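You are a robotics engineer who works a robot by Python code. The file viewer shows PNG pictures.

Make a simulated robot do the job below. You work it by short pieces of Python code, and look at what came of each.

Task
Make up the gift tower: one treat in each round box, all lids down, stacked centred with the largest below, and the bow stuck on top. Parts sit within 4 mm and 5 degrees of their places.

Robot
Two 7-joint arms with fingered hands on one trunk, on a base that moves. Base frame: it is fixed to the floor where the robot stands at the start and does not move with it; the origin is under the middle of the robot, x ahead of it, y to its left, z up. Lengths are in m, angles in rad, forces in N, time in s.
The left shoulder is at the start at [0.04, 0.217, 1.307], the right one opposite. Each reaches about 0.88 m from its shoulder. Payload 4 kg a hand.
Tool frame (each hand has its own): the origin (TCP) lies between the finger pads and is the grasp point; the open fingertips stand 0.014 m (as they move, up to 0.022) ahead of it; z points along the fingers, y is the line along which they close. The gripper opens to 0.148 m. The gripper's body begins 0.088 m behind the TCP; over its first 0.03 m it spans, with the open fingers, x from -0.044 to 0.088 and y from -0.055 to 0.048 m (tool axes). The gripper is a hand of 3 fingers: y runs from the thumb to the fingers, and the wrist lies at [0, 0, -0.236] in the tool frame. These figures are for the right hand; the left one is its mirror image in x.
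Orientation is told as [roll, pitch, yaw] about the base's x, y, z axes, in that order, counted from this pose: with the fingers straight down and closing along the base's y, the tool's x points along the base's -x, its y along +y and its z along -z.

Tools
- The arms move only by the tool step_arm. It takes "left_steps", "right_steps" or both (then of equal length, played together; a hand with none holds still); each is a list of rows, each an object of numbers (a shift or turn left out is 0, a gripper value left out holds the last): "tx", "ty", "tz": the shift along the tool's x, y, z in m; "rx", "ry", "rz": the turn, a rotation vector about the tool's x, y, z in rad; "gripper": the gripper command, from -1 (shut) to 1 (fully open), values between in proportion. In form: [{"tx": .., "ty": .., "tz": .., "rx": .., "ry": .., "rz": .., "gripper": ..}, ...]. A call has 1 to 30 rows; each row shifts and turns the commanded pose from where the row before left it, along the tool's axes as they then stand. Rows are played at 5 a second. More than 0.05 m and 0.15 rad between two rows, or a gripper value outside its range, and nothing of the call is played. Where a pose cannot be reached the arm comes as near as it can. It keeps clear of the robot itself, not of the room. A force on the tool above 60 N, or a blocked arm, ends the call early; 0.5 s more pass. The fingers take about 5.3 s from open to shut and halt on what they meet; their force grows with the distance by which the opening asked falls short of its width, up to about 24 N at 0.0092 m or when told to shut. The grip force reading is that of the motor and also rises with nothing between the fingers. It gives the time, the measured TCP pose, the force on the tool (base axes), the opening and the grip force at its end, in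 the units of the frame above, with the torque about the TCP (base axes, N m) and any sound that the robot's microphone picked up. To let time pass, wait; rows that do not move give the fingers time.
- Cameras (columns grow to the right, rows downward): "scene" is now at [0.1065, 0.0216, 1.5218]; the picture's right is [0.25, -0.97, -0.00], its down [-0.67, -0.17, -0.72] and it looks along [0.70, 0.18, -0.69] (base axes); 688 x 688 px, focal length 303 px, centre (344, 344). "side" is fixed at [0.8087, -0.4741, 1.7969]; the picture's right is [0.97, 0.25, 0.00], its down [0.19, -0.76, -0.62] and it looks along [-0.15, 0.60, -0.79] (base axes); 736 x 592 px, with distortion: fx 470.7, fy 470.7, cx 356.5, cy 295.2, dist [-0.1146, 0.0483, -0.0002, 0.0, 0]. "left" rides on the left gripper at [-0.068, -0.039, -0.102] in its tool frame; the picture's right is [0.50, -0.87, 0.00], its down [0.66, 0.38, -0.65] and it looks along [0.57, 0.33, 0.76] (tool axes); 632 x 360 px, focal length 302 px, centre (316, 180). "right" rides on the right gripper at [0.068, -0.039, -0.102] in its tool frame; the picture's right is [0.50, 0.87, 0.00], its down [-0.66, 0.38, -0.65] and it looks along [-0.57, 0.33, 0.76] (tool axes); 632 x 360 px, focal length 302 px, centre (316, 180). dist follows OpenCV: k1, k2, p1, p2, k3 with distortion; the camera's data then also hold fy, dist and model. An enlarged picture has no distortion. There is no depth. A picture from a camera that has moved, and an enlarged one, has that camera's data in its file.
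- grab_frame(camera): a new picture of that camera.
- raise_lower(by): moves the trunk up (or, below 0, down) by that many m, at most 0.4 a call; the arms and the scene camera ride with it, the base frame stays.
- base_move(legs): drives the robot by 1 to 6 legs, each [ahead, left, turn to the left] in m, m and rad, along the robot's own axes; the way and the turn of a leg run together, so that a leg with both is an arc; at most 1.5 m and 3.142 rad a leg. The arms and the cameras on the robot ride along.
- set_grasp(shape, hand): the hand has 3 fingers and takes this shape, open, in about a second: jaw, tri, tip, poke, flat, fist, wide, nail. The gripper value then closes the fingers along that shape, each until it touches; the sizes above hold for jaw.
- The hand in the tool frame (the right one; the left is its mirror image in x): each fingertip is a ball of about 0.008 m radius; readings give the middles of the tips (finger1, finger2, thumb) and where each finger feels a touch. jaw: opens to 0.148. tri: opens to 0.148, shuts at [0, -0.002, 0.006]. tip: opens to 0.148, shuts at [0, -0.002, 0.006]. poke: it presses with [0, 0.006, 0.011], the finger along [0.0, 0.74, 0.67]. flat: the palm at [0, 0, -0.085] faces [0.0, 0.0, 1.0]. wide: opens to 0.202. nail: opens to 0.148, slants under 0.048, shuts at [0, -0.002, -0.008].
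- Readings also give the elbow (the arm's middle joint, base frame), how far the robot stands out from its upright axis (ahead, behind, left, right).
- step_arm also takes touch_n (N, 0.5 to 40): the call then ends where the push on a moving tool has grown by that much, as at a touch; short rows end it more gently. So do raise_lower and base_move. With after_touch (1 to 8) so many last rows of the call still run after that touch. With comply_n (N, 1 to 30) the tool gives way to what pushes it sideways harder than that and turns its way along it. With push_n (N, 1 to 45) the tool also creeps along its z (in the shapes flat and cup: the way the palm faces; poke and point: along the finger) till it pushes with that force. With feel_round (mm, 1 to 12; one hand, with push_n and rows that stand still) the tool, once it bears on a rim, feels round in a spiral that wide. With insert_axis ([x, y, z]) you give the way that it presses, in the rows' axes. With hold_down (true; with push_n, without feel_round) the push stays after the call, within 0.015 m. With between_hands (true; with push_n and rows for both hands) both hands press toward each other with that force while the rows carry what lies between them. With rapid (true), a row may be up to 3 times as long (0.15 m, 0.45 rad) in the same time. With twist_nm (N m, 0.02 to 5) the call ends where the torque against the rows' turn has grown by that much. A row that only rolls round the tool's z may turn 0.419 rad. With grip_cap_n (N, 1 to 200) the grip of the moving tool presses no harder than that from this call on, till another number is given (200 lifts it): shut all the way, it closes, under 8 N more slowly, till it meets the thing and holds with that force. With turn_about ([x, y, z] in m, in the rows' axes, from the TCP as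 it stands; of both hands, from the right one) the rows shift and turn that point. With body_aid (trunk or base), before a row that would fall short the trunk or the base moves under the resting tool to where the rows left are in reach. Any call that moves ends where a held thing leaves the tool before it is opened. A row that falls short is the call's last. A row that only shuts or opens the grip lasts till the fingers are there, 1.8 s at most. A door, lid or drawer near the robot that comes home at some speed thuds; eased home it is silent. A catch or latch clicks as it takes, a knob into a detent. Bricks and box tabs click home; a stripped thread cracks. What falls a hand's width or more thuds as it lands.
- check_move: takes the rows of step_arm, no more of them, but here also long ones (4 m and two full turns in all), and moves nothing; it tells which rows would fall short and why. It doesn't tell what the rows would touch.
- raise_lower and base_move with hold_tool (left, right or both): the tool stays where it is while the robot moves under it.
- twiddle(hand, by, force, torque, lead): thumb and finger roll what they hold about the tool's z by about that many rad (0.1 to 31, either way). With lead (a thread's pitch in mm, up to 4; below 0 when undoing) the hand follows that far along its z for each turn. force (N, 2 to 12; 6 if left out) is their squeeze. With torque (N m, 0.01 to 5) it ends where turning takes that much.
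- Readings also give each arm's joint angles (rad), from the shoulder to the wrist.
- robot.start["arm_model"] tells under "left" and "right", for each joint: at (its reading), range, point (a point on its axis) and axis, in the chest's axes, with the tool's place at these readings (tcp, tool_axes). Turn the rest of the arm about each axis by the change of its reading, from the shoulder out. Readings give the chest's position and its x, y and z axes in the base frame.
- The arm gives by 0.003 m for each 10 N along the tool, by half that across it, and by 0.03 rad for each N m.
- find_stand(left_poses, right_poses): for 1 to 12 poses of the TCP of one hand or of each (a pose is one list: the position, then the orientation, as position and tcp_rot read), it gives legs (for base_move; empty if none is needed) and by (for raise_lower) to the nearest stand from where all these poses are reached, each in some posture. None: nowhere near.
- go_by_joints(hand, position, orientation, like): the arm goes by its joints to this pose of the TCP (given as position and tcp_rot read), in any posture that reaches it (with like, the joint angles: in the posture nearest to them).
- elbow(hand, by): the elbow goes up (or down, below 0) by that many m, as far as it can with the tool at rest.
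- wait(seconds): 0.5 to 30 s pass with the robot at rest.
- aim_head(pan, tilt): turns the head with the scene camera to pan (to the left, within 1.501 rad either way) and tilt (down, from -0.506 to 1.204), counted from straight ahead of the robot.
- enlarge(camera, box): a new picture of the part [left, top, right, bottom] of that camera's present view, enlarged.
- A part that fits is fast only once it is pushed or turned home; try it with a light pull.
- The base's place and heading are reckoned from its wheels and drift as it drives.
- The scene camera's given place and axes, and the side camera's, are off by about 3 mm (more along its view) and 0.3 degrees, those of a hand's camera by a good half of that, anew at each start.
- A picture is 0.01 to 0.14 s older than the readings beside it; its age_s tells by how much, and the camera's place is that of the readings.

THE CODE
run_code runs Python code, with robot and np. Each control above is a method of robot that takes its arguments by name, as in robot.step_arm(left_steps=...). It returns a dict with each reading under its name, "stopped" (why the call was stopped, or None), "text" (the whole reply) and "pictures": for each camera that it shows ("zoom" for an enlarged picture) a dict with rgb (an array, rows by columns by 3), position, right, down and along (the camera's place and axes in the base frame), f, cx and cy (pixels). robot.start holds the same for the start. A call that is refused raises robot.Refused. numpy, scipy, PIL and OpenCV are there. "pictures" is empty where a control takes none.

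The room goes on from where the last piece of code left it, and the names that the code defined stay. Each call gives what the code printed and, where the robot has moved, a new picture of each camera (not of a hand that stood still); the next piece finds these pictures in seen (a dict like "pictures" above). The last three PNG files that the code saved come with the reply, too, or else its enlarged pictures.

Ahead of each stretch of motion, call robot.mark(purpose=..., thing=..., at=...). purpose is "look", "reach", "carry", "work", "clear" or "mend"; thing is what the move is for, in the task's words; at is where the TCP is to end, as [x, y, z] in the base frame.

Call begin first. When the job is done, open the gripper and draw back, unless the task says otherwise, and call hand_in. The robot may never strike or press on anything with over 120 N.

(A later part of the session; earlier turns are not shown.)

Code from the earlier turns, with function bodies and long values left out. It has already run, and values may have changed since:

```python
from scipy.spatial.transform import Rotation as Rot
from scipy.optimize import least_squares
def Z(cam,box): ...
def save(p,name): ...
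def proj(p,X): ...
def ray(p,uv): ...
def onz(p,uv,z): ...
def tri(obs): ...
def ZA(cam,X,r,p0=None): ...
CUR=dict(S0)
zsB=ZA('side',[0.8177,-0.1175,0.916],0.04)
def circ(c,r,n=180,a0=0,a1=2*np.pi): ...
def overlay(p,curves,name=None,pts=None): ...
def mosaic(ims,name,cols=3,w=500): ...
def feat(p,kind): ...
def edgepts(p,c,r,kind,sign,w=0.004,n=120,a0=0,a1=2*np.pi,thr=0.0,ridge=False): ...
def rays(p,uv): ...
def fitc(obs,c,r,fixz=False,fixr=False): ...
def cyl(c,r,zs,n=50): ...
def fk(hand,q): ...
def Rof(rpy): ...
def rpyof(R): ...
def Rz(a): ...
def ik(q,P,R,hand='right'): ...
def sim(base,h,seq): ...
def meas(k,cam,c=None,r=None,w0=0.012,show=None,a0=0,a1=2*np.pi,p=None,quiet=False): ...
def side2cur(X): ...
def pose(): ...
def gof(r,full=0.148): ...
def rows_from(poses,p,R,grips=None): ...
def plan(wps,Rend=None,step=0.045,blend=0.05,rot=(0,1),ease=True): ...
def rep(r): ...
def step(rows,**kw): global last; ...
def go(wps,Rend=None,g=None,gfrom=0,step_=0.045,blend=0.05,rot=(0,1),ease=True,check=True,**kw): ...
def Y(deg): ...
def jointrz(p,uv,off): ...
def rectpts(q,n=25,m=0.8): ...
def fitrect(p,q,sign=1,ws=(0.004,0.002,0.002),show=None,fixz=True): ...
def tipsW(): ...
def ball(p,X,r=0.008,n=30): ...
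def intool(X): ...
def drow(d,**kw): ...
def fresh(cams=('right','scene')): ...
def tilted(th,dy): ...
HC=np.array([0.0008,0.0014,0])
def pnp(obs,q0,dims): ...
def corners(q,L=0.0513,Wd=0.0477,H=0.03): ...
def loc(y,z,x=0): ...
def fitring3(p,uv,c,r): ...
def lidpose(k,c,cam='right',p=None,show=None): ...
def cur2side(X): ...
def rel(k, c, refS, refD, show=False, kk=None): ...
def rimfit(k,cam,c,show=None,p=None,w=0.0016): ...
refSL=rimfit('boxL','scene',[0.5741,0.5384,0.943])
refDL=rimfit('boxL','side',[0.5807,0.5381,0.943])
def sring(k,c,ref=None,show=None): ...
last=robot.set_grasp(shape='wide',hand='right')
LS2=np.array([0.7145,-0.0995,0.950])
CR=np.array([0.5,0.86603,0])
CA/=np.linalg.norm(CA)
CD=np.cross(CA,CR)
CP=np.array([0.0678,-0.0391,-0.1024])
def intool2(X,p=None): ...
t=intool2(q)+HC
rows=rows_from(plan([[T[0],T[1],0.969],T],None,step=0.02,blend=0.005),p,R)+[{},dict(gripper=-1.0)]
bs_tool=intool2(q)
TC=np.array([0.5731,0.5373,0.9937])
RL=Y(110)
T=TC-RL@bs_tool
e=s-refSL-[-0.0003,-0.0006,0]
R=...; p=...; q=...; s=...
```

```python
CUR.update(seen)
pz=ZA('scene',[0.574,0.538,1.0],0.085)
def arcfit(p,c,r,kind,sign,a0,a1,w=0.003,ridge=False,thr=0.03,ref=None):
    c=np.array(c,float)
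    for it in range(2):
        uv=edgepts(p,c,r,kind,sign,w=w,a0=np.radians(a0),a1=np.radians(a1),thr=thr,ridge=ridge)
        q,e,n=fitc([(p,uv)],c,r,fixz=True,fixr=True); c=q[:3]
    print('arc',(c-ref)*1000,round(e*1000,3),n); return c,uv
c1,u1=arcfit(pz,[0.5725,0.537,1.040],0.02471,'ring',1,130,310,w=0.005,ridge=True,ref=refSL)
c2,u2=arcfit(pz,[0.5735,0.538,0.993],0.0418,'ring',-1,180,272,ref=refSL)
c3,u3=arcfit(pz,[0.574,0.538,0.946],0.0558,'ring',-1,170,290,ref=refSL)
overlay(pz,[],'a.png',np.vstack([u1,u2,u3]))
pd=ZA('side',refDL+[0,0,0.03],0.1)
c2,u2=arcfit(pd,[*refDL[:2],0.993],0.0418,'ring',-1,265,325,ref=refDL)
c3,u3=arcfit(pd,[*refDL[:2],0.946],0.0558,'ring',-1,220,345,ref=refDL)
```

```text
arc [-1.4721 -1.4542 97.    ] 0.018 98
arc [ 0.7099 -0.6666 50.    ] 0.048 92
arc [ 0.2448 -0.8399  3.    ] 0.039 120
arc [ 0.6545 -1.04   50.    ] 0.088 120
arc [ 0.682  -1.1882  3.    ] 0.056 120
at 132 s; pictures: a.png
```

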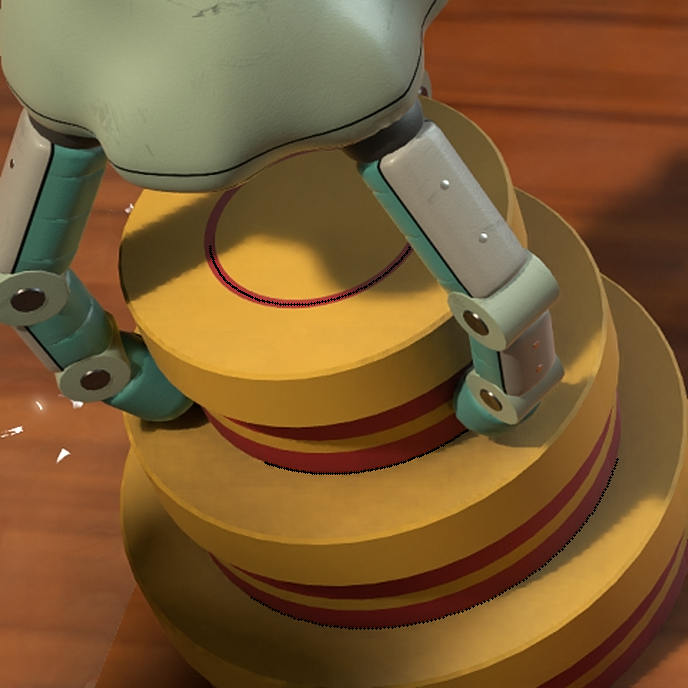

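```python
print(onz(zsB,(363,315),0.911), onz(zsB,(357,345),0.905))
BW=side2cur(onz(zsB,(363,315),0.911)); print(BW)
robot.mark(purpose='clear',thing='small box',at=[0.572,0.537,1.09])
step([dict(gripper=gof(0.063,0.202))])
assert min(np.linalg.norm(np.array(last['right_fingertips'])[:,:2],axis=1))>0.059
Rb=Y(75)
p,R=pose(); T=np.array([BW[0]-0.001,BW[1],0.962])
robot.mark(purpose='reach',thing='bow',at=[float(T[0]),float(T[1]),0.92])
go([[p[0],p[1],1.10],[p[0]+0.05,p[1]-0.14,1.10],[T[0],T[1],1.0],T],Rb,g=gof(0.045,0.202),gfrom=6,rot=(0.12,0.95),step_=0.045,blend=0.03)
fresh()
sS=sring('lidS',[0.5726,0.537,1.04],refSL)
e=rel('lidS',sS,refSL,refDL)
zb1=ZA('right',BW,0.045); zb2=ZA('scene',BW,0.04); save(zb1,'a.png'); save(zb2,'b.png')
```

```text
[ 0.8184 -0.12    0.911 ] [ 0.8185 -0.1219  0.905 ]
[ 0.822  -0.1143  0.911 ]
t: 133.7 | position: [0.5718, 0.5368, 1.0113] | tcp_rot: [-0.001, -0.006, 1.919] | wrist_force: [0.3, 0.3, 0.2] | mean force: [-0.38, 0.12, 0.9] | torque: [-0.01, -0.02, -0.02] | gripper_width: 0.1098 | gripper_force: 0.0 | fingertips: [[0.0537, 0.031, 0.0058], [-0.054, 0.0308, 0.0059], [0.0009, -0.0634, 0.0056]] | joint angles: [1.475, 0.115, -1.599, 1.286, -2.224, 1.81, 1.045] | elbow: [0.6454, 0.2635, 1.2693] | right joints allow a turn about the tool's z of: [2.269, -4.014] | chest position: [0.2006, 0.1442, 1.3064] | STOP: None
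CHECK 20 every row is in reach
right fingertips at the last pose, as now bent (base frame): [[0.773, -0.16, 0.959], [0.801, -0.056, 0.958], [0.878, -0.133, 0.959]]
t: 138.9 | position: [0.8159, -0.1144, 0.9649] | tcp_rot: [0.0, 0.004, 1.306] | wrist_force: [-0.3, -0.6, 0.8] | torque: [-0.03, 0.03, 0.01] | gripper_width: 0.074 | gripper_force: 0.0 | fingertips: [[0.0391, 0.0228, 0.0059], [-0.039, 0.0226, 0.0061], [-0.0002, -0.0452, 0.0067]] | joint angles: [1.396, 1.759, -1.787, 1.74, -2.007, 1.398, 0.637] | elbow: [0.6084, -0.2725, 1.3064] | right joints allow a turn about the tool's z of: [2.443, -3.665] | chest position: [0.2024, 0.1406, 1.3067] | STOP: None
   err mm [-5.1447 -0.076   2.9   ]
  ring3 [0.5737 0.5379 1.0392] normal xy [0.0027 0.    ] 0.013 120
  scene lidS fixz [0.5732 0.5373 1.04  ] ('REL mm', array([-0.4004, -0.5335, 96.2057]))
lidS scene fixz [0.5737 0.5379 1.0392 0.0247] 0.02 120 | fixr [0.5751 0.5396 1.0369] 0.02
lidS side fixz [0.5796 0.5388 1.0392 0.0248] 0.05 120 | fixr [0.58   0.537  1.0405] 0.05
  REL mm [-0.9761 -1.2322 97.1648] [-0.6984 -0.7959 97.1648]
at 139 s; pictures: scene, right, side, a.png, b.png
```

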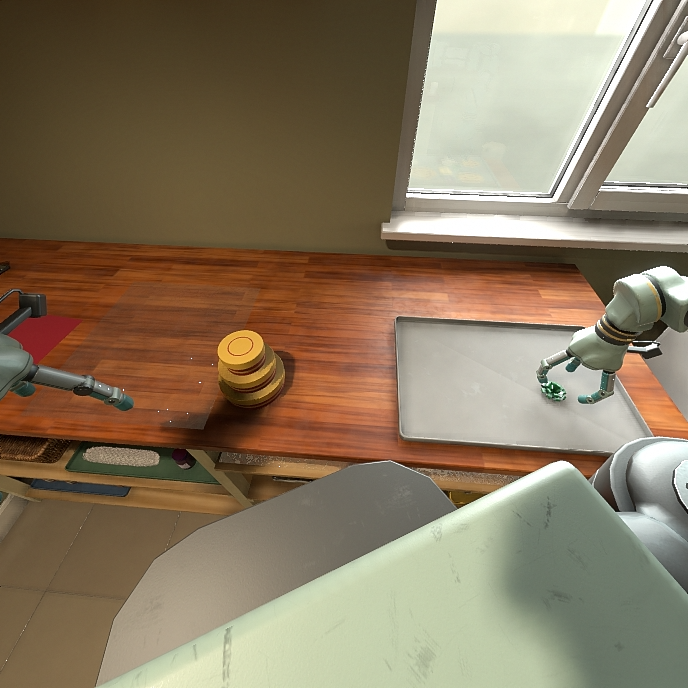

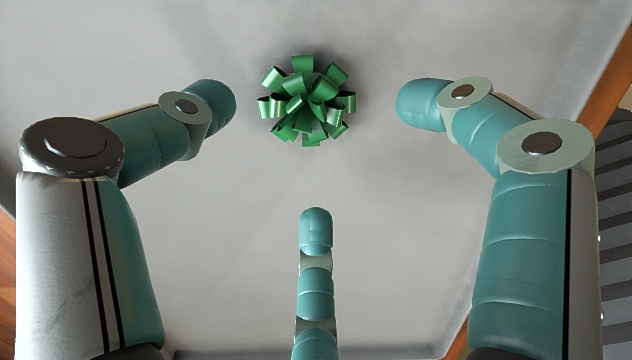

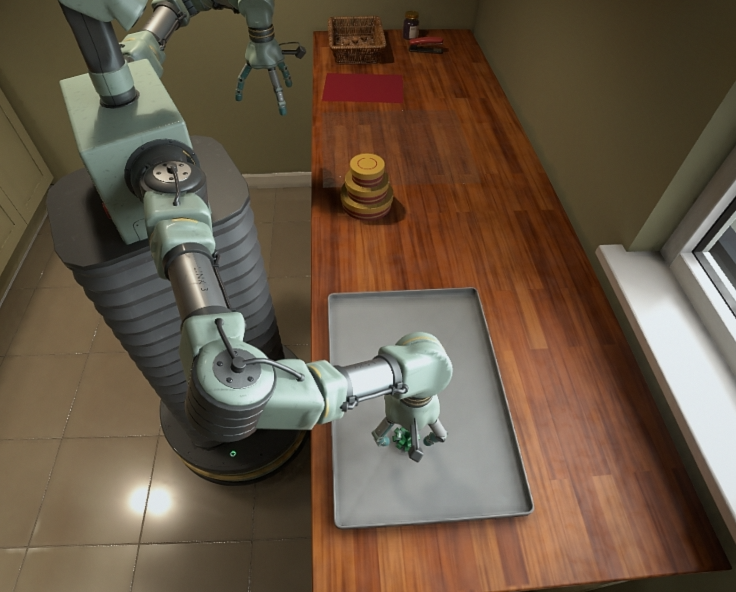

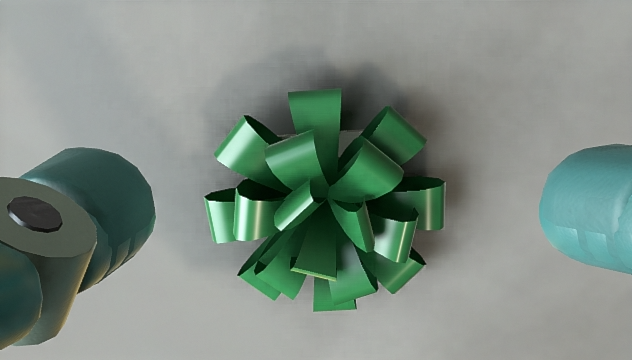

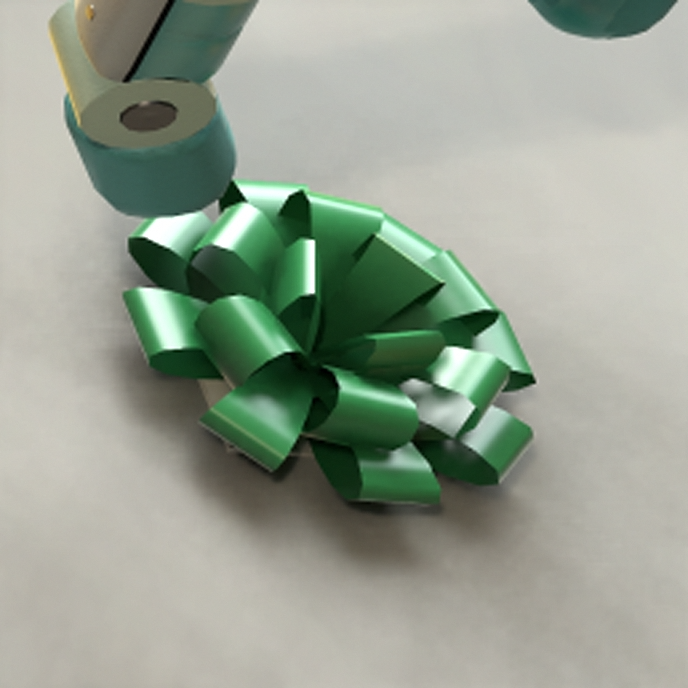

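```python
CUR.update(seen)
def sidecur(p):
    p=dict(p); Q=Rz(0.0165); p['position']=side2cur(p['position'])
    for k in ('right','down','along'): p[k]=Q@p[k]
    return p
zB=sidecur(zsB)
for nm,a,b in [('top loop L',(347,202),(336,278)),('top loop R',(424,224),(291,268)),('near loop L',(346,514),(341,89)),('near loop R',(428,510),(288,92)),('far L',(299,123),(357,309)),('far R',(379,118),(313,311)),('root',(357,345),(329,198))]:
    print(nm,tri([(zB,a),(zb1,b)]))
print('top',tri([(zB,(424,224)),(zb2,(314,240))]),'root',tri([(zB,(357,345)),(zb2,(310,357))]))
for z in (0.910,0.913,0.916):
    P=np.array([onz(zb1,uv,z) for uv in [(288,92),(341,89),(313,311),(357,309),(205,198),(213,243),(446,183),(443,229)]]); c=P.mean(0)
    print(c,np.linalg.norm(P-c,axis=1),intool2(c,zb1)+HC)
```

```text
top loop L (array([ 0.8167, -0.1047,  0.9234]), [0.0002, 0.0002])
top loop R (array([ 0.8272, -0.1055,  0.9246]), [0.0002, 0.0002])
near loop L (array([ 0.8253, -0.143 ,  0.9153]), [0.0001, 0.0001])
near loop R (array([ 0.8355, -0.1409,  0.9188]), [0.0, 0.0])
far L (array([ 0.8081, -0.0916,  0.914 ]), [0.0002, 0.0002])
far R (array([ 0.8185, -0.0874,  0.9128]), [0.0002, 0.0002])
root (array([ 0.8222, -0.1215,  0.9188]), [0.0002, 0.0002])
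top (array([ 0.8273, -0.1052,  0.924 ]), [0.0001, 0.0001]) root (array([ 0.8228, -0.1149,  0.9035]), [0.0009, 0.0009])
[ 0.8213 -0.1133  0.91  ] [0.0284 0.0283 0.0278 0.028  0.028  0.0284 0.0283 0.028 ] [-0.0028 -0.0023  0.0536]
[ 0.8216 -0.1148  0.913 ] [0.0279 0.0278 0.0273 0.0274 0.0274 0.0278 0.0278 0.0275] [-0.0014 -0.003   0.0506]
[ 0.8219 -0.1163  0.916 ] [0.0273 0.0272 0.0268 0.0269 0.0269 0.0273 0.0273 0.0269] [-0.     -0.0037  0.0476]
at 139 s; pictures: none, as the robot has not moved
```

```python
p,R=pose(); T=p+R@np.array([-0.001,-0.003,0]); T[2]=p[2]-0.0425
rows=rows_from(plan([[T[0],T[1],0.945],T],None,step=0.018,blend=0.008),p,R)+[{},dict(gripper=-1.0)]
step(rows,grip_cap_n=8); print((pose()[0]-T)*1000)
fresh()
zb1=ZA('right',BW,0.045); zb2=ZA('scene',BW,0.05); save(zb1,'a.png'); save(zb2,'b.png')
```

```text
t: 142.8 | position: [0.8214, -0.1145, 0.9222] | tcp_rot: [-0.002, 0.004, 1.306] | wrist_force: [1.9, 0.8, 0.7] | mean force: [0.05, -0.06, -0.04] | torque: [0.01, -0.04, 0.01] | gripper_width: 0.0471 | gripper_force: 7.9 | fingertips: [[0.0251, 0.014, 0.0054], [-0.0279, 0.016, 0.0051], [0.0012, -0.0308, 0.0064]] | touch: [[0.0202, 0.0115, 0.006], [-0.023, 0.0144, 0.0056], [-0.0012, -0.0257, 0.0066]] | joint angles: [1.351, 1.696, -1.887, 1.674, -1.939, 1.216, 0.696] | elbow: [0.6234, -0.257, 1.299] | right joints allow a turn about the tool's z of: [2.269, -3.665] | chest position: [0.2024, 0.141, 1.3067] | STOP: None
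[ 2.3429 -0.28   -0.2   ]
at 143 s; pictures: scene, right, side, a.png, b.png
```

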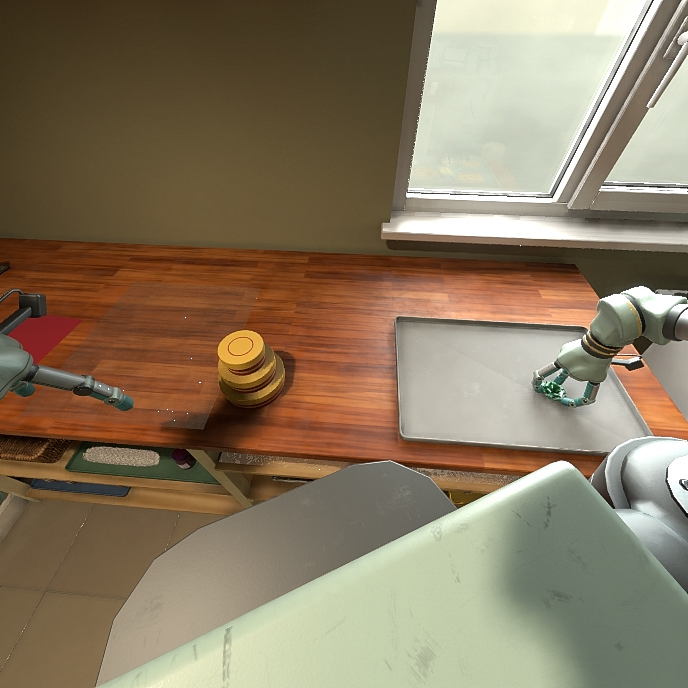

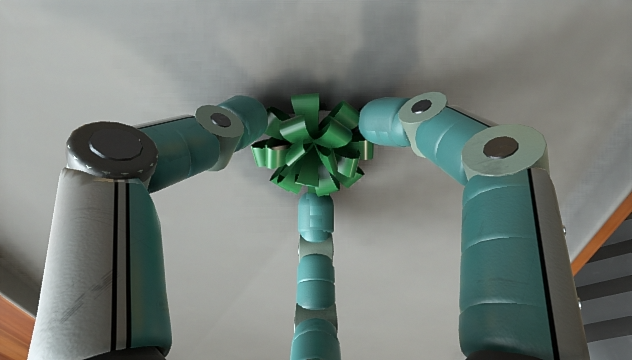

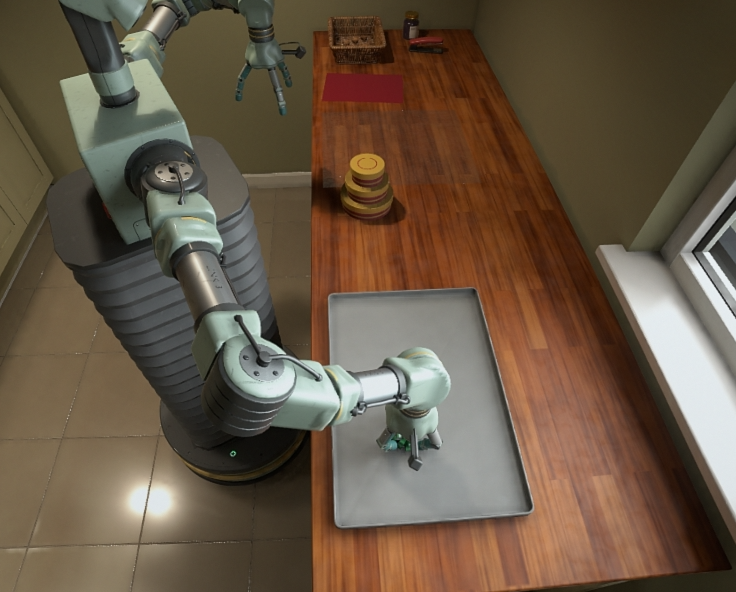

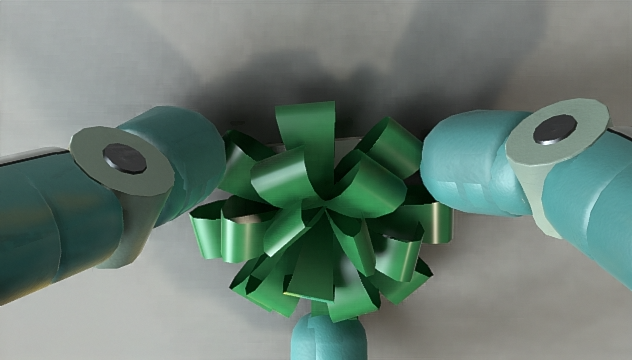

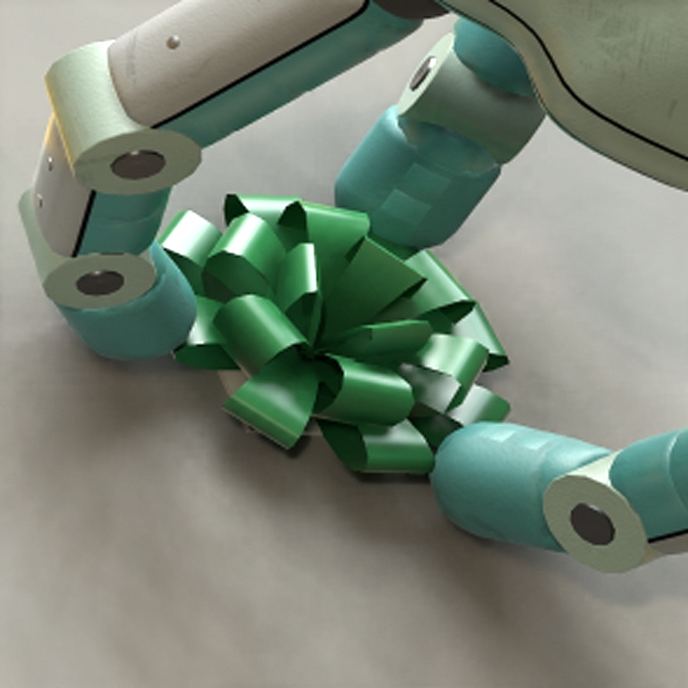

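```python
bw_tool=np.array([-0.0015,-0.0003,0])
TC=np.array([0.5727,0.5373,1.0407]); RL=Y(100)
T=TC-RL@bw_tool; T[2]=1.078
p,_=pose()
robot.mark(purpose='carry',thing='bow onto the top lid',at=[float(T[0]),float(T[1]),1.058])
go([[p[0],p[1],1.0],[T[0]+0.05,T[1]-0.14,1.11],[T[0],T[1],1.11],T],RL,step_=0.043,blend=0.04,rot=(0.1,0.92))
fresh(); p,R=pose()
zb1=ZA('right',p-[0,0,0.015],0.06); zb2=ZA('scene',p-[0,0,0.02],0.065); save(zb1,'a.png'); save(zb2,'b.png')
```

```text
CHECK 21 every row is in reach
right fingertips at the last pose, as now bent (base frame): [[0.564, 0.508, 1.074], [0.553, 0.56, 1.073], [0.604, 0.54, 1.073]]
t: 148.4 | position: [0.5723, 0.5341, 1.0788] | tcp_rot: [-0.005, 0.003, 1.745] | wrist_force: [0.9, 0.2, 0.3] | torque: [-0.03, 0.0, -0.02] | gripper_width: 0.0471 | gripper_force: 8.0 | fingertips: [[0.025, 0.015, 0.006], [-0.028, 0.0175, 0.0058], [0.0006, -0.0316, 0.005]] | touch: [[0.0213, 0.0125, 0.005], [-0.0226, 0.0159, 0.0059], [-0.0009, -0.0243, 0.0064]] | joint angles: [1.593, 0.126, -1.573, 1.316, -2.175, 1.918, 1.182] | elbow: [0.6501, 0.2593, 1.316] | right joints allow a turn about the tool's z of: [2.094, -4.189] | chest position: [0.2023, 0.1452, 1.3064] | STOP: None
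   err mm [-0.365  -1.6707  0.8   ]
at 148 s; pictures: scene, right, side, a.png, b.png
```

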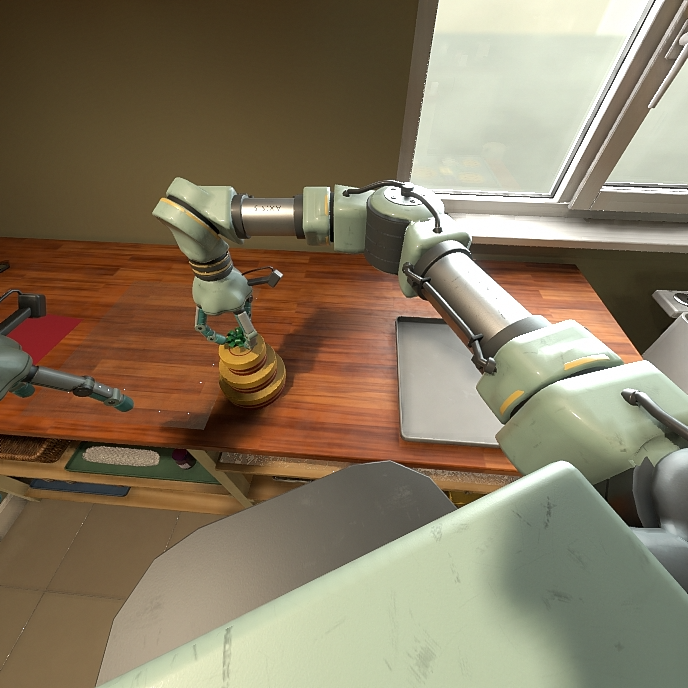

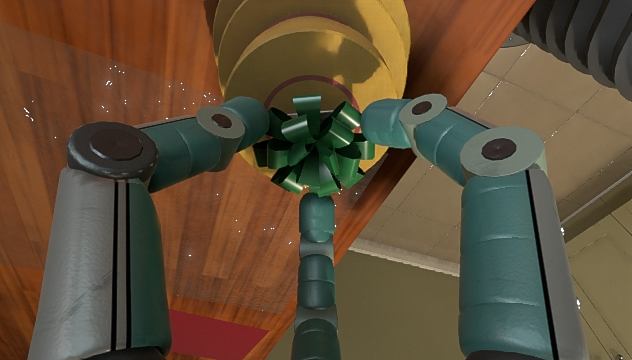

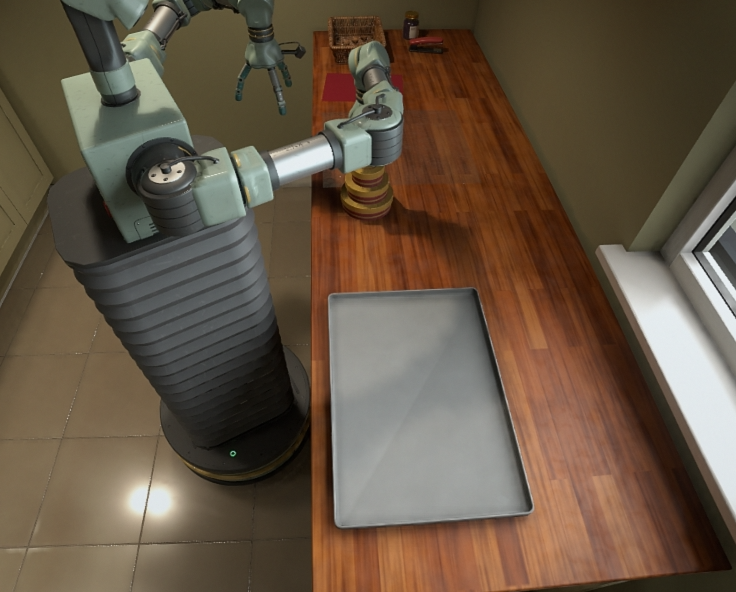

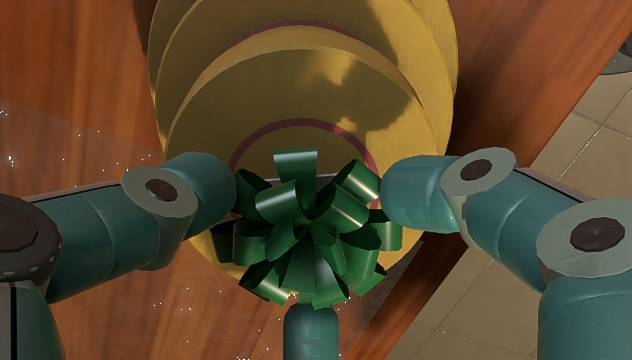

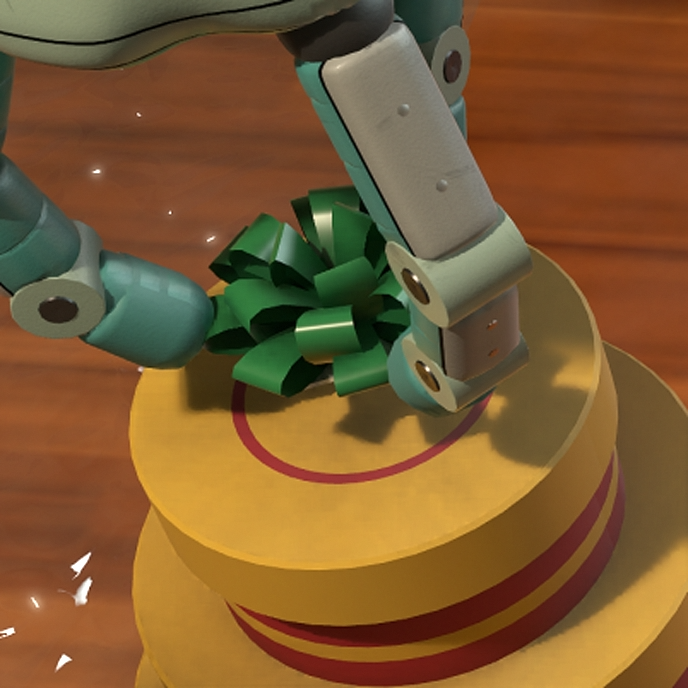

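```python
CUR.update(seen)
p,R=pose()
for z in (1.0412,1.0422):
    c1,u1=arcfit(zb1,[0.5727,0.5373,z],0.0248,'ring',1,310-62,310+62,w=0.005,ridge=True,ref=refSL); print(intool2(c1,zb1), intool2(c1,zb1)+HC)
qq=fitc([(zb1,u1)],c1,0.0248,fixr=True); print(qq, intool2(qq[0],zb1))
zb3=Z('right',[235,85,395,205]); im=np.clip(255*(zb3['rgb']/255.)**0.6,0,255).astype(np.uint8); save(im,'a.png')
```

```text
arc [-0.4242 -1.1927 98.2   ] 0.007 111
[-0.004  -0.0005  0.0377] [-0.0032  0.0009  0.0377]
arc [-0.2191 -1.5053 99.2   ] 0.013 110
[-0.0037 -0.0007  0.0367] [-0.0029  0.0007  0.0367]
(array([0.5737, 0.5371, 1.0416, 0.0248]), 9.816907843480244e-06, 110) [-0.0039 -0.0006  0.0373]
at 148 s; pictures: a.png
```

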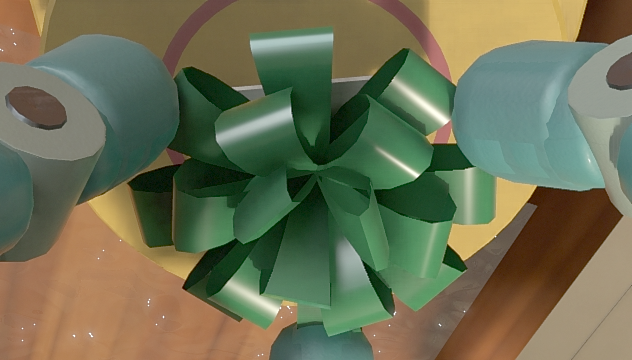

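```python
def bowfit(p,obs,q0):
    def res(q):
        out=[]
        for i,sg,uv in obs:
            X=Rot.from_rotvec([q[3],q[4],0]).apply(Rz(q[5]+i*np.pi/4)@[0.0269,sg*0.0052,0])+q[:3]
            out.append(proj(p,X)[0]-uv)
        return np.concatenate(out)
    s=least_squares(res,q0,loss='soft_l1',f_scale=3); print(s.x[:3],np.degrees(s.x[3:]),s.fun.round(0)); return s.x
for uv in [(250,33),(333,27),(407,47),(456,88),(495,222),(467,267),(419,310),(183,289),(146,247),(128,184)]:
    d=onz(zb3,uv,p[2]-0.007)-p; print(uv,round(np.degrees(np.arctan2(d[1],d[0]))),round(np.linalg.norm(d[:2]),4))
qb=bowfit(zb3,[(0,1,(250,33)),(0,-1,(333,27)),(-1,1,(407,47)),(-1,-1,(456,88)),(-2,-1,(495,222)),(-3,1,(467,267)),(-3,-1,(419,310)),(3,-1,(183,289)),(3,1,(242,321)),(2,1,(146,247)),(2,-1,(128,184))],[*(p-[0,0,0.007]),0,0,np.radians(-45)])
print(intool2(qb,zb3))
```

```text
(250, 33) -32 0.0298
(333, 27) -53 0.0291
(407, 47) -73 0.0285
(456, 88) -91 0.0272
(495, 222) -144 0.0261
(467, 267) -165 0.0251
(419, 310) 168 0.0254
(183, 289) 75 0.0271
(146, 247) 54 0.028
(128, 184) 30 0.0287
[0.5739 0.5345 1.0699] [  1.2206   2.396  -43.7326] [ 0. -0. -5. -2.  0.  1.  7.  5. -2. -8. -1.  3.  2. -2.  2.  2. -5.  1. -0. -5.  2.  2.]
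[-0.0012 -0.0004  0.009 ]
at 148 s; pictures: none, as the robot has not moved
```

```python
step([drow([0.0004,0.002,-0.006]),drow([0.0002,0.0006,-0.005]),drow([0,0,-0.004])]+[drow([0,0,-0.0016])]*6,touch_n=5,grip_cap_n=14)
fresh(); p,R=pose()
zb3=Z('right',[235,85,395,205]); im=np.clip(255*(zb3['rgb']/255.)**0.6,0,255).astype(np.uint8); save(im,'a.png')
save(ZA('scene',[0.573,0.537,1.04],0.06),'b.png')
```

```text
t: 151.1 | position: [0.5738, 0.538, 1.0572] | tcp_rot: [-0.005, 0.003, 1.745] | wrist_force: [-0.3, 0.4, 1.7] | torque: [0.04, -0.01, 0.03] | gripper_width: 0.0476 | gripper_force: 13.4 | fingertips: [[0.0238, 0.0157, 0.0057], [-0.0281, 0.0169, 0.0052], [0.0006, -0.0298, 0.0052]] | touch: [[0.0206, 0.0127, 0.0055], [-0.0227, 0.0142, 0.0055], [-0.0011, -0.0259, 0.0048]] | joint angles: [1.559, 0.113, -1.585, 1.288, -2.189, 1.883, 1.183] | elbow: [0.6452, 0.2652, 1.3034] | right joints allow a turn about the tool's z of: [2.094, -4.189] | chest position: [0.202, 0.1453, 1.3064] | stopped in row 9 (right hand): the force on the tool changed by as much as was asked; the commanded pose now lies on the row's line, as far along as the tool got | STOP: stopped in row 9 (right hand): the force on the tool changed by as much as was asked; the commanded pose now lies on the row's line, as far along as the tool got
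at 151 s; pictures: scene, right, side, a.png, b.png
```

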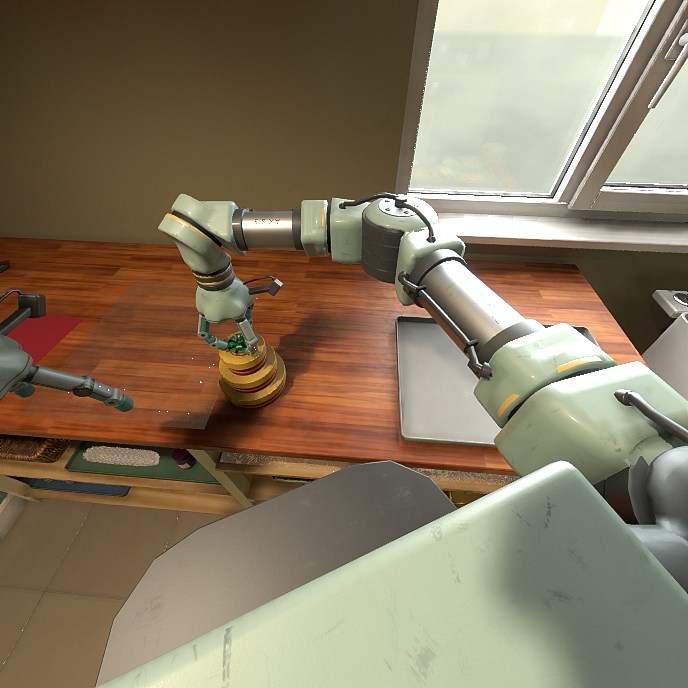

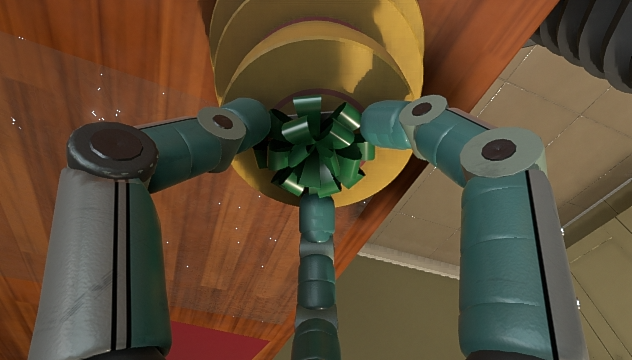

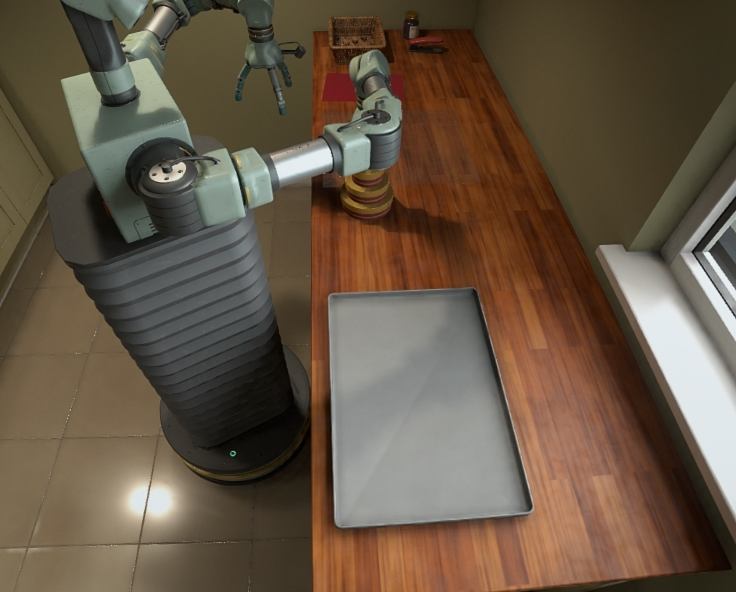

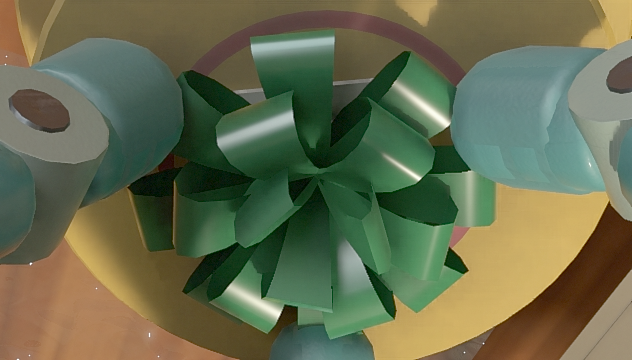

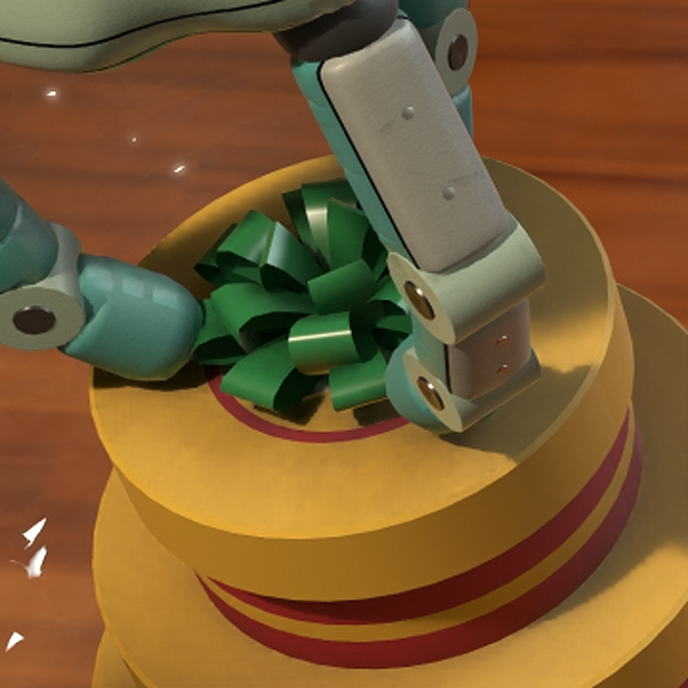

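```python
CUR.update(seen); p,R=pose()
def lidring(pz):
    c1,u1=arcfit(pz,[0.5735,0.5372,1.0416],0.0248,'ring',1,310-50,310+50,w=0.004,ridge=True,ref=refSL)
    qq=fitc([(pz,u1)],c1,0.0248,fixr=True); print('lid',qq, intool2(qq[0],pz)); return qq[0]
ql=lidring(ZA('right',[0.5735,0.5372,1.0416],0.06))
qb=bowfit(zb3,[(0,1,(251,37)),(0,-1,(335,30)),(-1,1,(407,50)),(-2,-1,(495,225)),(-3,1,(468,270)),(-3,-1,(419,313)),(3,-1,(183,291)),(2,1,(146,250)),(2,-1,(128,188))],[*(p-[0,0,0.007]),0,0,np.radians(-45)])
print(intool2(qb,zb3))
if np.linalg.norm(qb[:2]-ql[:2])<0.0025:
    robot.mark(purpose='work',thing='press the bow on to stick it',at=(p-[0,0,0.001]).tolist())
    step([{}]*12,push_n=10)
    fresh()
    zb4=Z('right',[235,85,395,205]); im=np.clip(255*(zb4['rgb']/255.)**0.6,0,255).astype(np.uint8); save(im,'a.png')
    zp0=ZA('scene',[0.573,0.537,1.03],0.065); save(zp0,'b.png')
```

```text
arc [-1.6002 -1.8214 98.6   ] 0.044 87
lid (array([0.5717, 0.5378, 1.0384, 0.0248]), 3.563636053722369e-05, 87) [-0.0009  0.0016  0.019 ]
[0.5735 0.5383 1.0497] [  0.8409   1.6621 -44.1565] [ 1. -0. -4. -1.  3.  3. -1. -6. -2.  4.  2. -1.  1.  3. -2. -5.  1.  1.]
[-0.0011 -0.0003  0.0078]
t: 153.9 | position: [0.5743, 0.5369, 1.0556] | tcp_rot: [-0.006, -0.002, 1.741] | wrist_force: [1.1, -0.9, 9.5] | mean force: [0.59, -0.29, 8.83] | torque: [-0.01, 0.0, -0.07] | gripper_width: 0.0475 | gripper_force: 14.3 | fingertips: [[0.0252, 0.0145, 0.005], [-0.0281, 0.0169, 0.0052], [0.0006, -0.0298, 0.0052]] | touch: [[0.0217, 0.012, 0.0059], [-0.0234, 0.015, 0.0044], [-0.0015, -0.0254, 0.0048]] | joint angles: [1.555, 0.112, -1.585, 1.283, -2.19, 1.878, 1.185] | elbow: [0.6437, 0.2672, 1.3004] | right joints allow a turn about the tool's z of: [2.094, -4.189] | chest position: [0.201, 0.1433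, 1.3071] | STOP: None
at 154 s; pictures: scene, side, a.png, b.png
```

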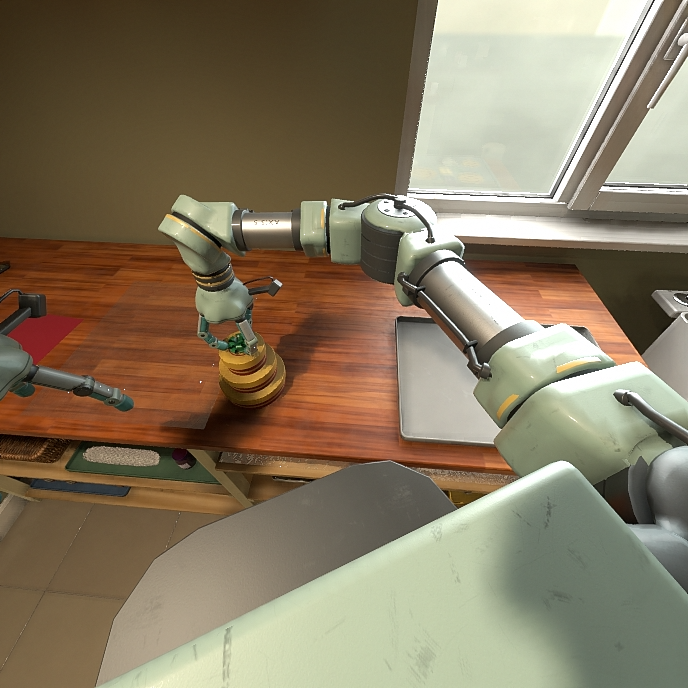

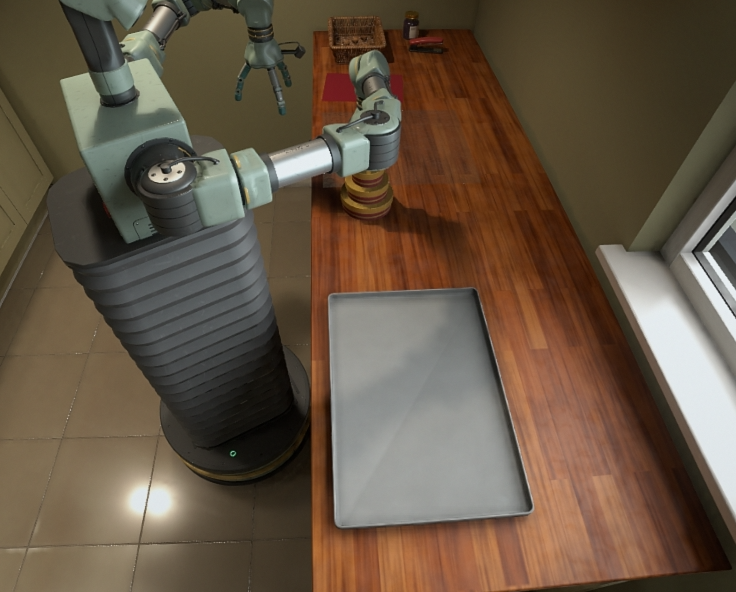

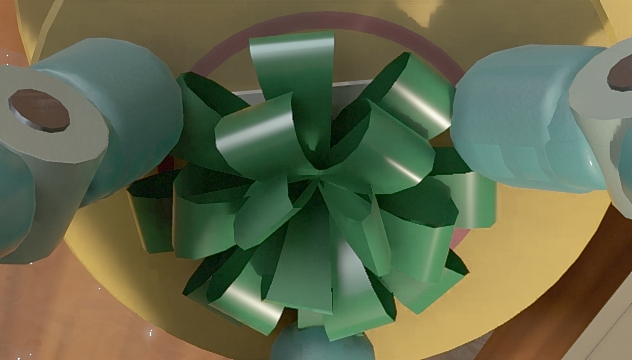

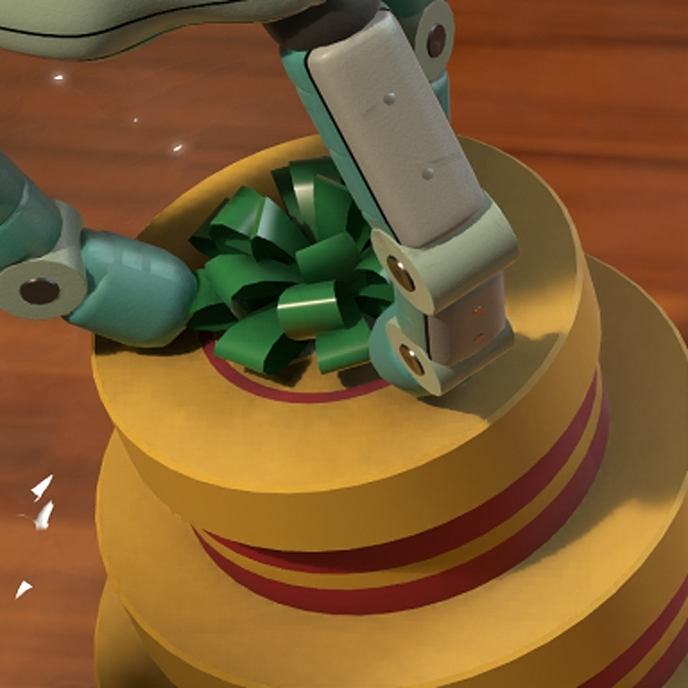

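```python
p,R=pose()
robot.mark(purpose='work',thing='light pull to check that the bow sticks',at=(p+[0,0,0.004]).tolist())
step([drow([0,0,0.003]),drow([0,0,0.003]),drow([0,0,0.002])])
fresh()
zb5=Z('right',[235,85,395,205]); im=np.clip(255*(zb5['rgb']/255.)**0.6,0,255).astype(np.uint8); save(im,'a.png')
zp1=ZA('scene',[0.573,0.537,1.03],0.065); save(zp1,'b.png')
```

```text
t: 155.1 | position: [0.5724, 0.5383, 1.0592] | tcp_rot: [-0.004, 0.002, 1.743] | wrist_force: [0.1, 0.3, -0.4] | torque: [0.03, 0.0, -0.02] | gripper_width: 0.0477 | gripper_force: 13.9 | fingertips: [[0.0254, 0.0145, 0.0063], [-0.0281, 0.0169, 0.0052], [0.0006, -0.0298, 0.0052]] | touch: [[0.0211, 0.0117, 0.0065], [-0.0226, 0.0144, 0.0047], [-0.0009, -0.0249, 0.0056]] | joint angles: [1.564, 0.115, -1.585, 1.29, -2.183, 1.887, 1.183] | elbow: [0.6487, 0.2634, 1.3061] | right joints allow a turn about the tool's z of: [2.094, -4.189] | chest position: [0.2015, 0.1459, 1.3072] | STOP: None
at 155 s; pictures: scene, right, side, a.png, b.png
```

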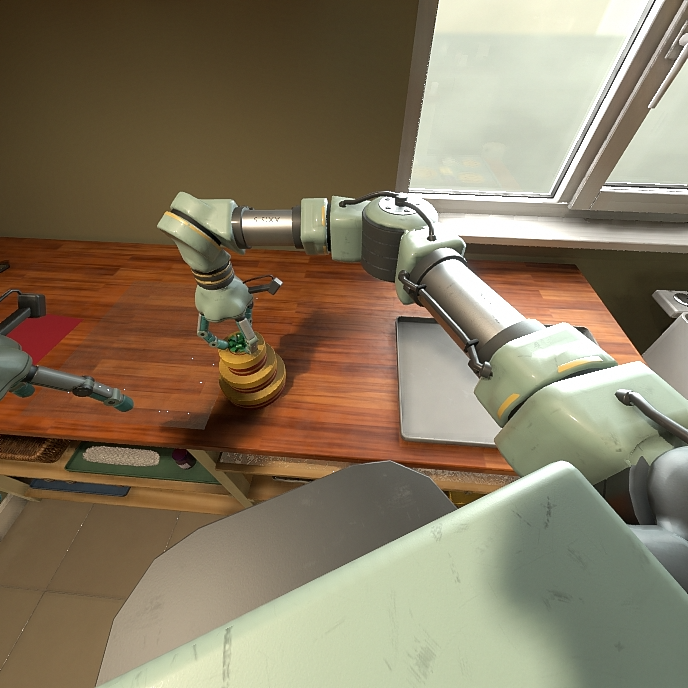

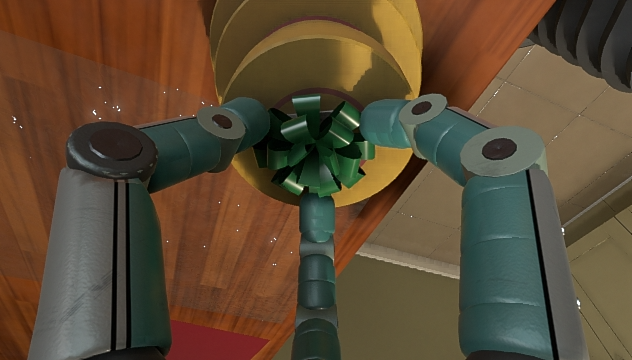

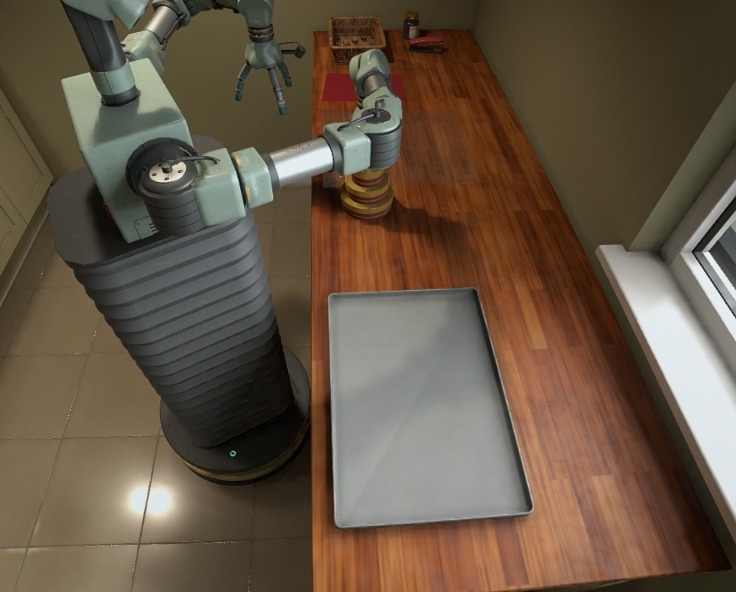

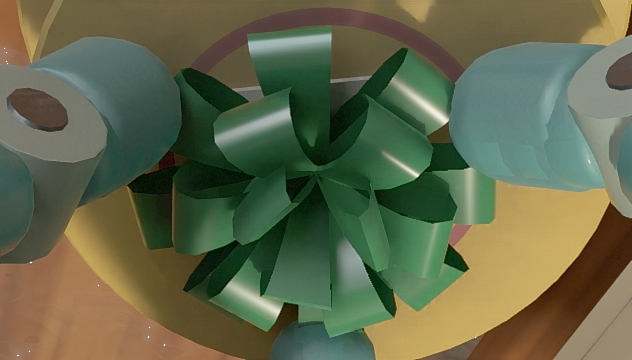

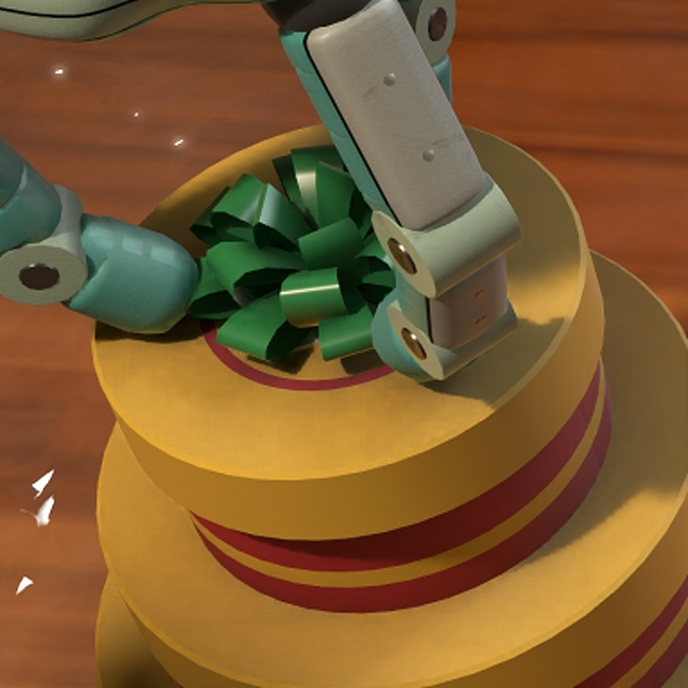

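```python
p,R=pose()
robot.mark(purpose='work',thing='press the top lid with the bow back down',at=(p-[0,0,0.0035]).tolist())
step([drow([0,0,-0.002])]*4,touch_n=7)
robot.mark(purpose='clear',thing='bow',at=[0.68,0.25,1.14])
step([dict(gripper=gof(0.047,0.202))])
assert min(np.linalg.norm(np.array(last['right_fingertips'])[:,:2],axis=1))>0.042
p,R=pose()
go([[p[0],p[1],1.135],[0.68,0.25,1.14]],Y(75),step_=0.04,blend=0.035,rot=(0.2,1))
fresh(); 
pz=ZA('scene',[0.574,0.538,0.985],0.105); pd=ZA('side',refDL+[0,0,0.04],0.11)
save(pz,'a.png'); save(pd,'b.png')
```

```text
t: 156.1 | position: [0.574, 0.5374, 1.0572] | tcp_rot: [-0.004, -0.001, 1.742] | wrist_force: [0.0, -0.6, 6.0] | torque: [0.02, -0.01, 0.03] | gripper_width: 0.0479 | gripper_force: 14.1 | fingertips: [[0.0254, 0.0145, 0.0063], [-0.0281, 0.0169, 0.0052], [0.0006, -0.0298, 0.0052]] | touch: [[0.0215, 0.0119, 0.0064], [-0.0229, 0.0145, 0.0057], [-0.0009, -0.0253, 0.0047]] | joint angles: [1.557, 0.113, -1.587, 1.29, -2.189, 1.878, 1.187] | elbow: [0.6476, 0.2658, 1.3032] | right joints allow a turn about the tool's z of: [2.094, -4.189] | chest position: [0.2015, 0.1432, 1.3068] | STOP: None
t: 158.3 | position: [0.5741, 0.5371, 1.0571] | tcp_rot: [-0.005, 0.001, 1.743] | wrist_force: [-0.5, 0.6, -0.1] | mean force: [-0.15, 0.22, 0.67] | torque: [-0.01, 0.01, 0.02] | gripper_width: 0.0776 | gripper_force: 0.0 | fingertips: [[0.0409, 0.0233, 0.0065], [-0.0411, 0.0235, 0.0058], [0.0003, -0.0468, 0.0056]] | joint angles: [1.559, 0.115, -1.587, 1.29, -2.185, 1.881, 1.187] | elbow: [0.6476, 0.2658, 1.3032] | right joints allow a turn about the tool's z of: [2.094, -4.189] | chest position: [0.2014, 0.1439, 1.3071] | STOP: None
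CHECK 11 every row is in reach
right fingertips at the last pose, as now bent (base frame): [[0.647, 0.217, 1.128], [0.668, 0.295, 1.128], [0.725, 0.238, 1.128]]
t: 161.9 | position: [0.68, 0.2522, 1.1354] | tcp_rot: [0.002, 0.002, 1.308] | wrist_force: [-0.1, 0.8, 0.8] | torque: [0.01, -0.02, -0.02] | gripper_width: 0.0778 | gripper_force: 0.1 | fingertips: [[0.0405, 0.0228, 0.0066], [-0.0411, 0.0235, 0.0058], [0.0003, -0.0468, 0.0056]] | joint angles: [1.695, 0.956, -1.506, 2.086, -2.126, 2.068, 1.487] | elbow: [0.744, -0.02, 1.3353] | right joints allow a turn about the tool's z of: [2.094, -4.538] | chest position: [0.2024, 0.1425, 1.3067] | STOP: None
   err mm [ 0.   2.2 -4.6]
at 162 s; pictures: scene, right, side, a.png, b.png
```

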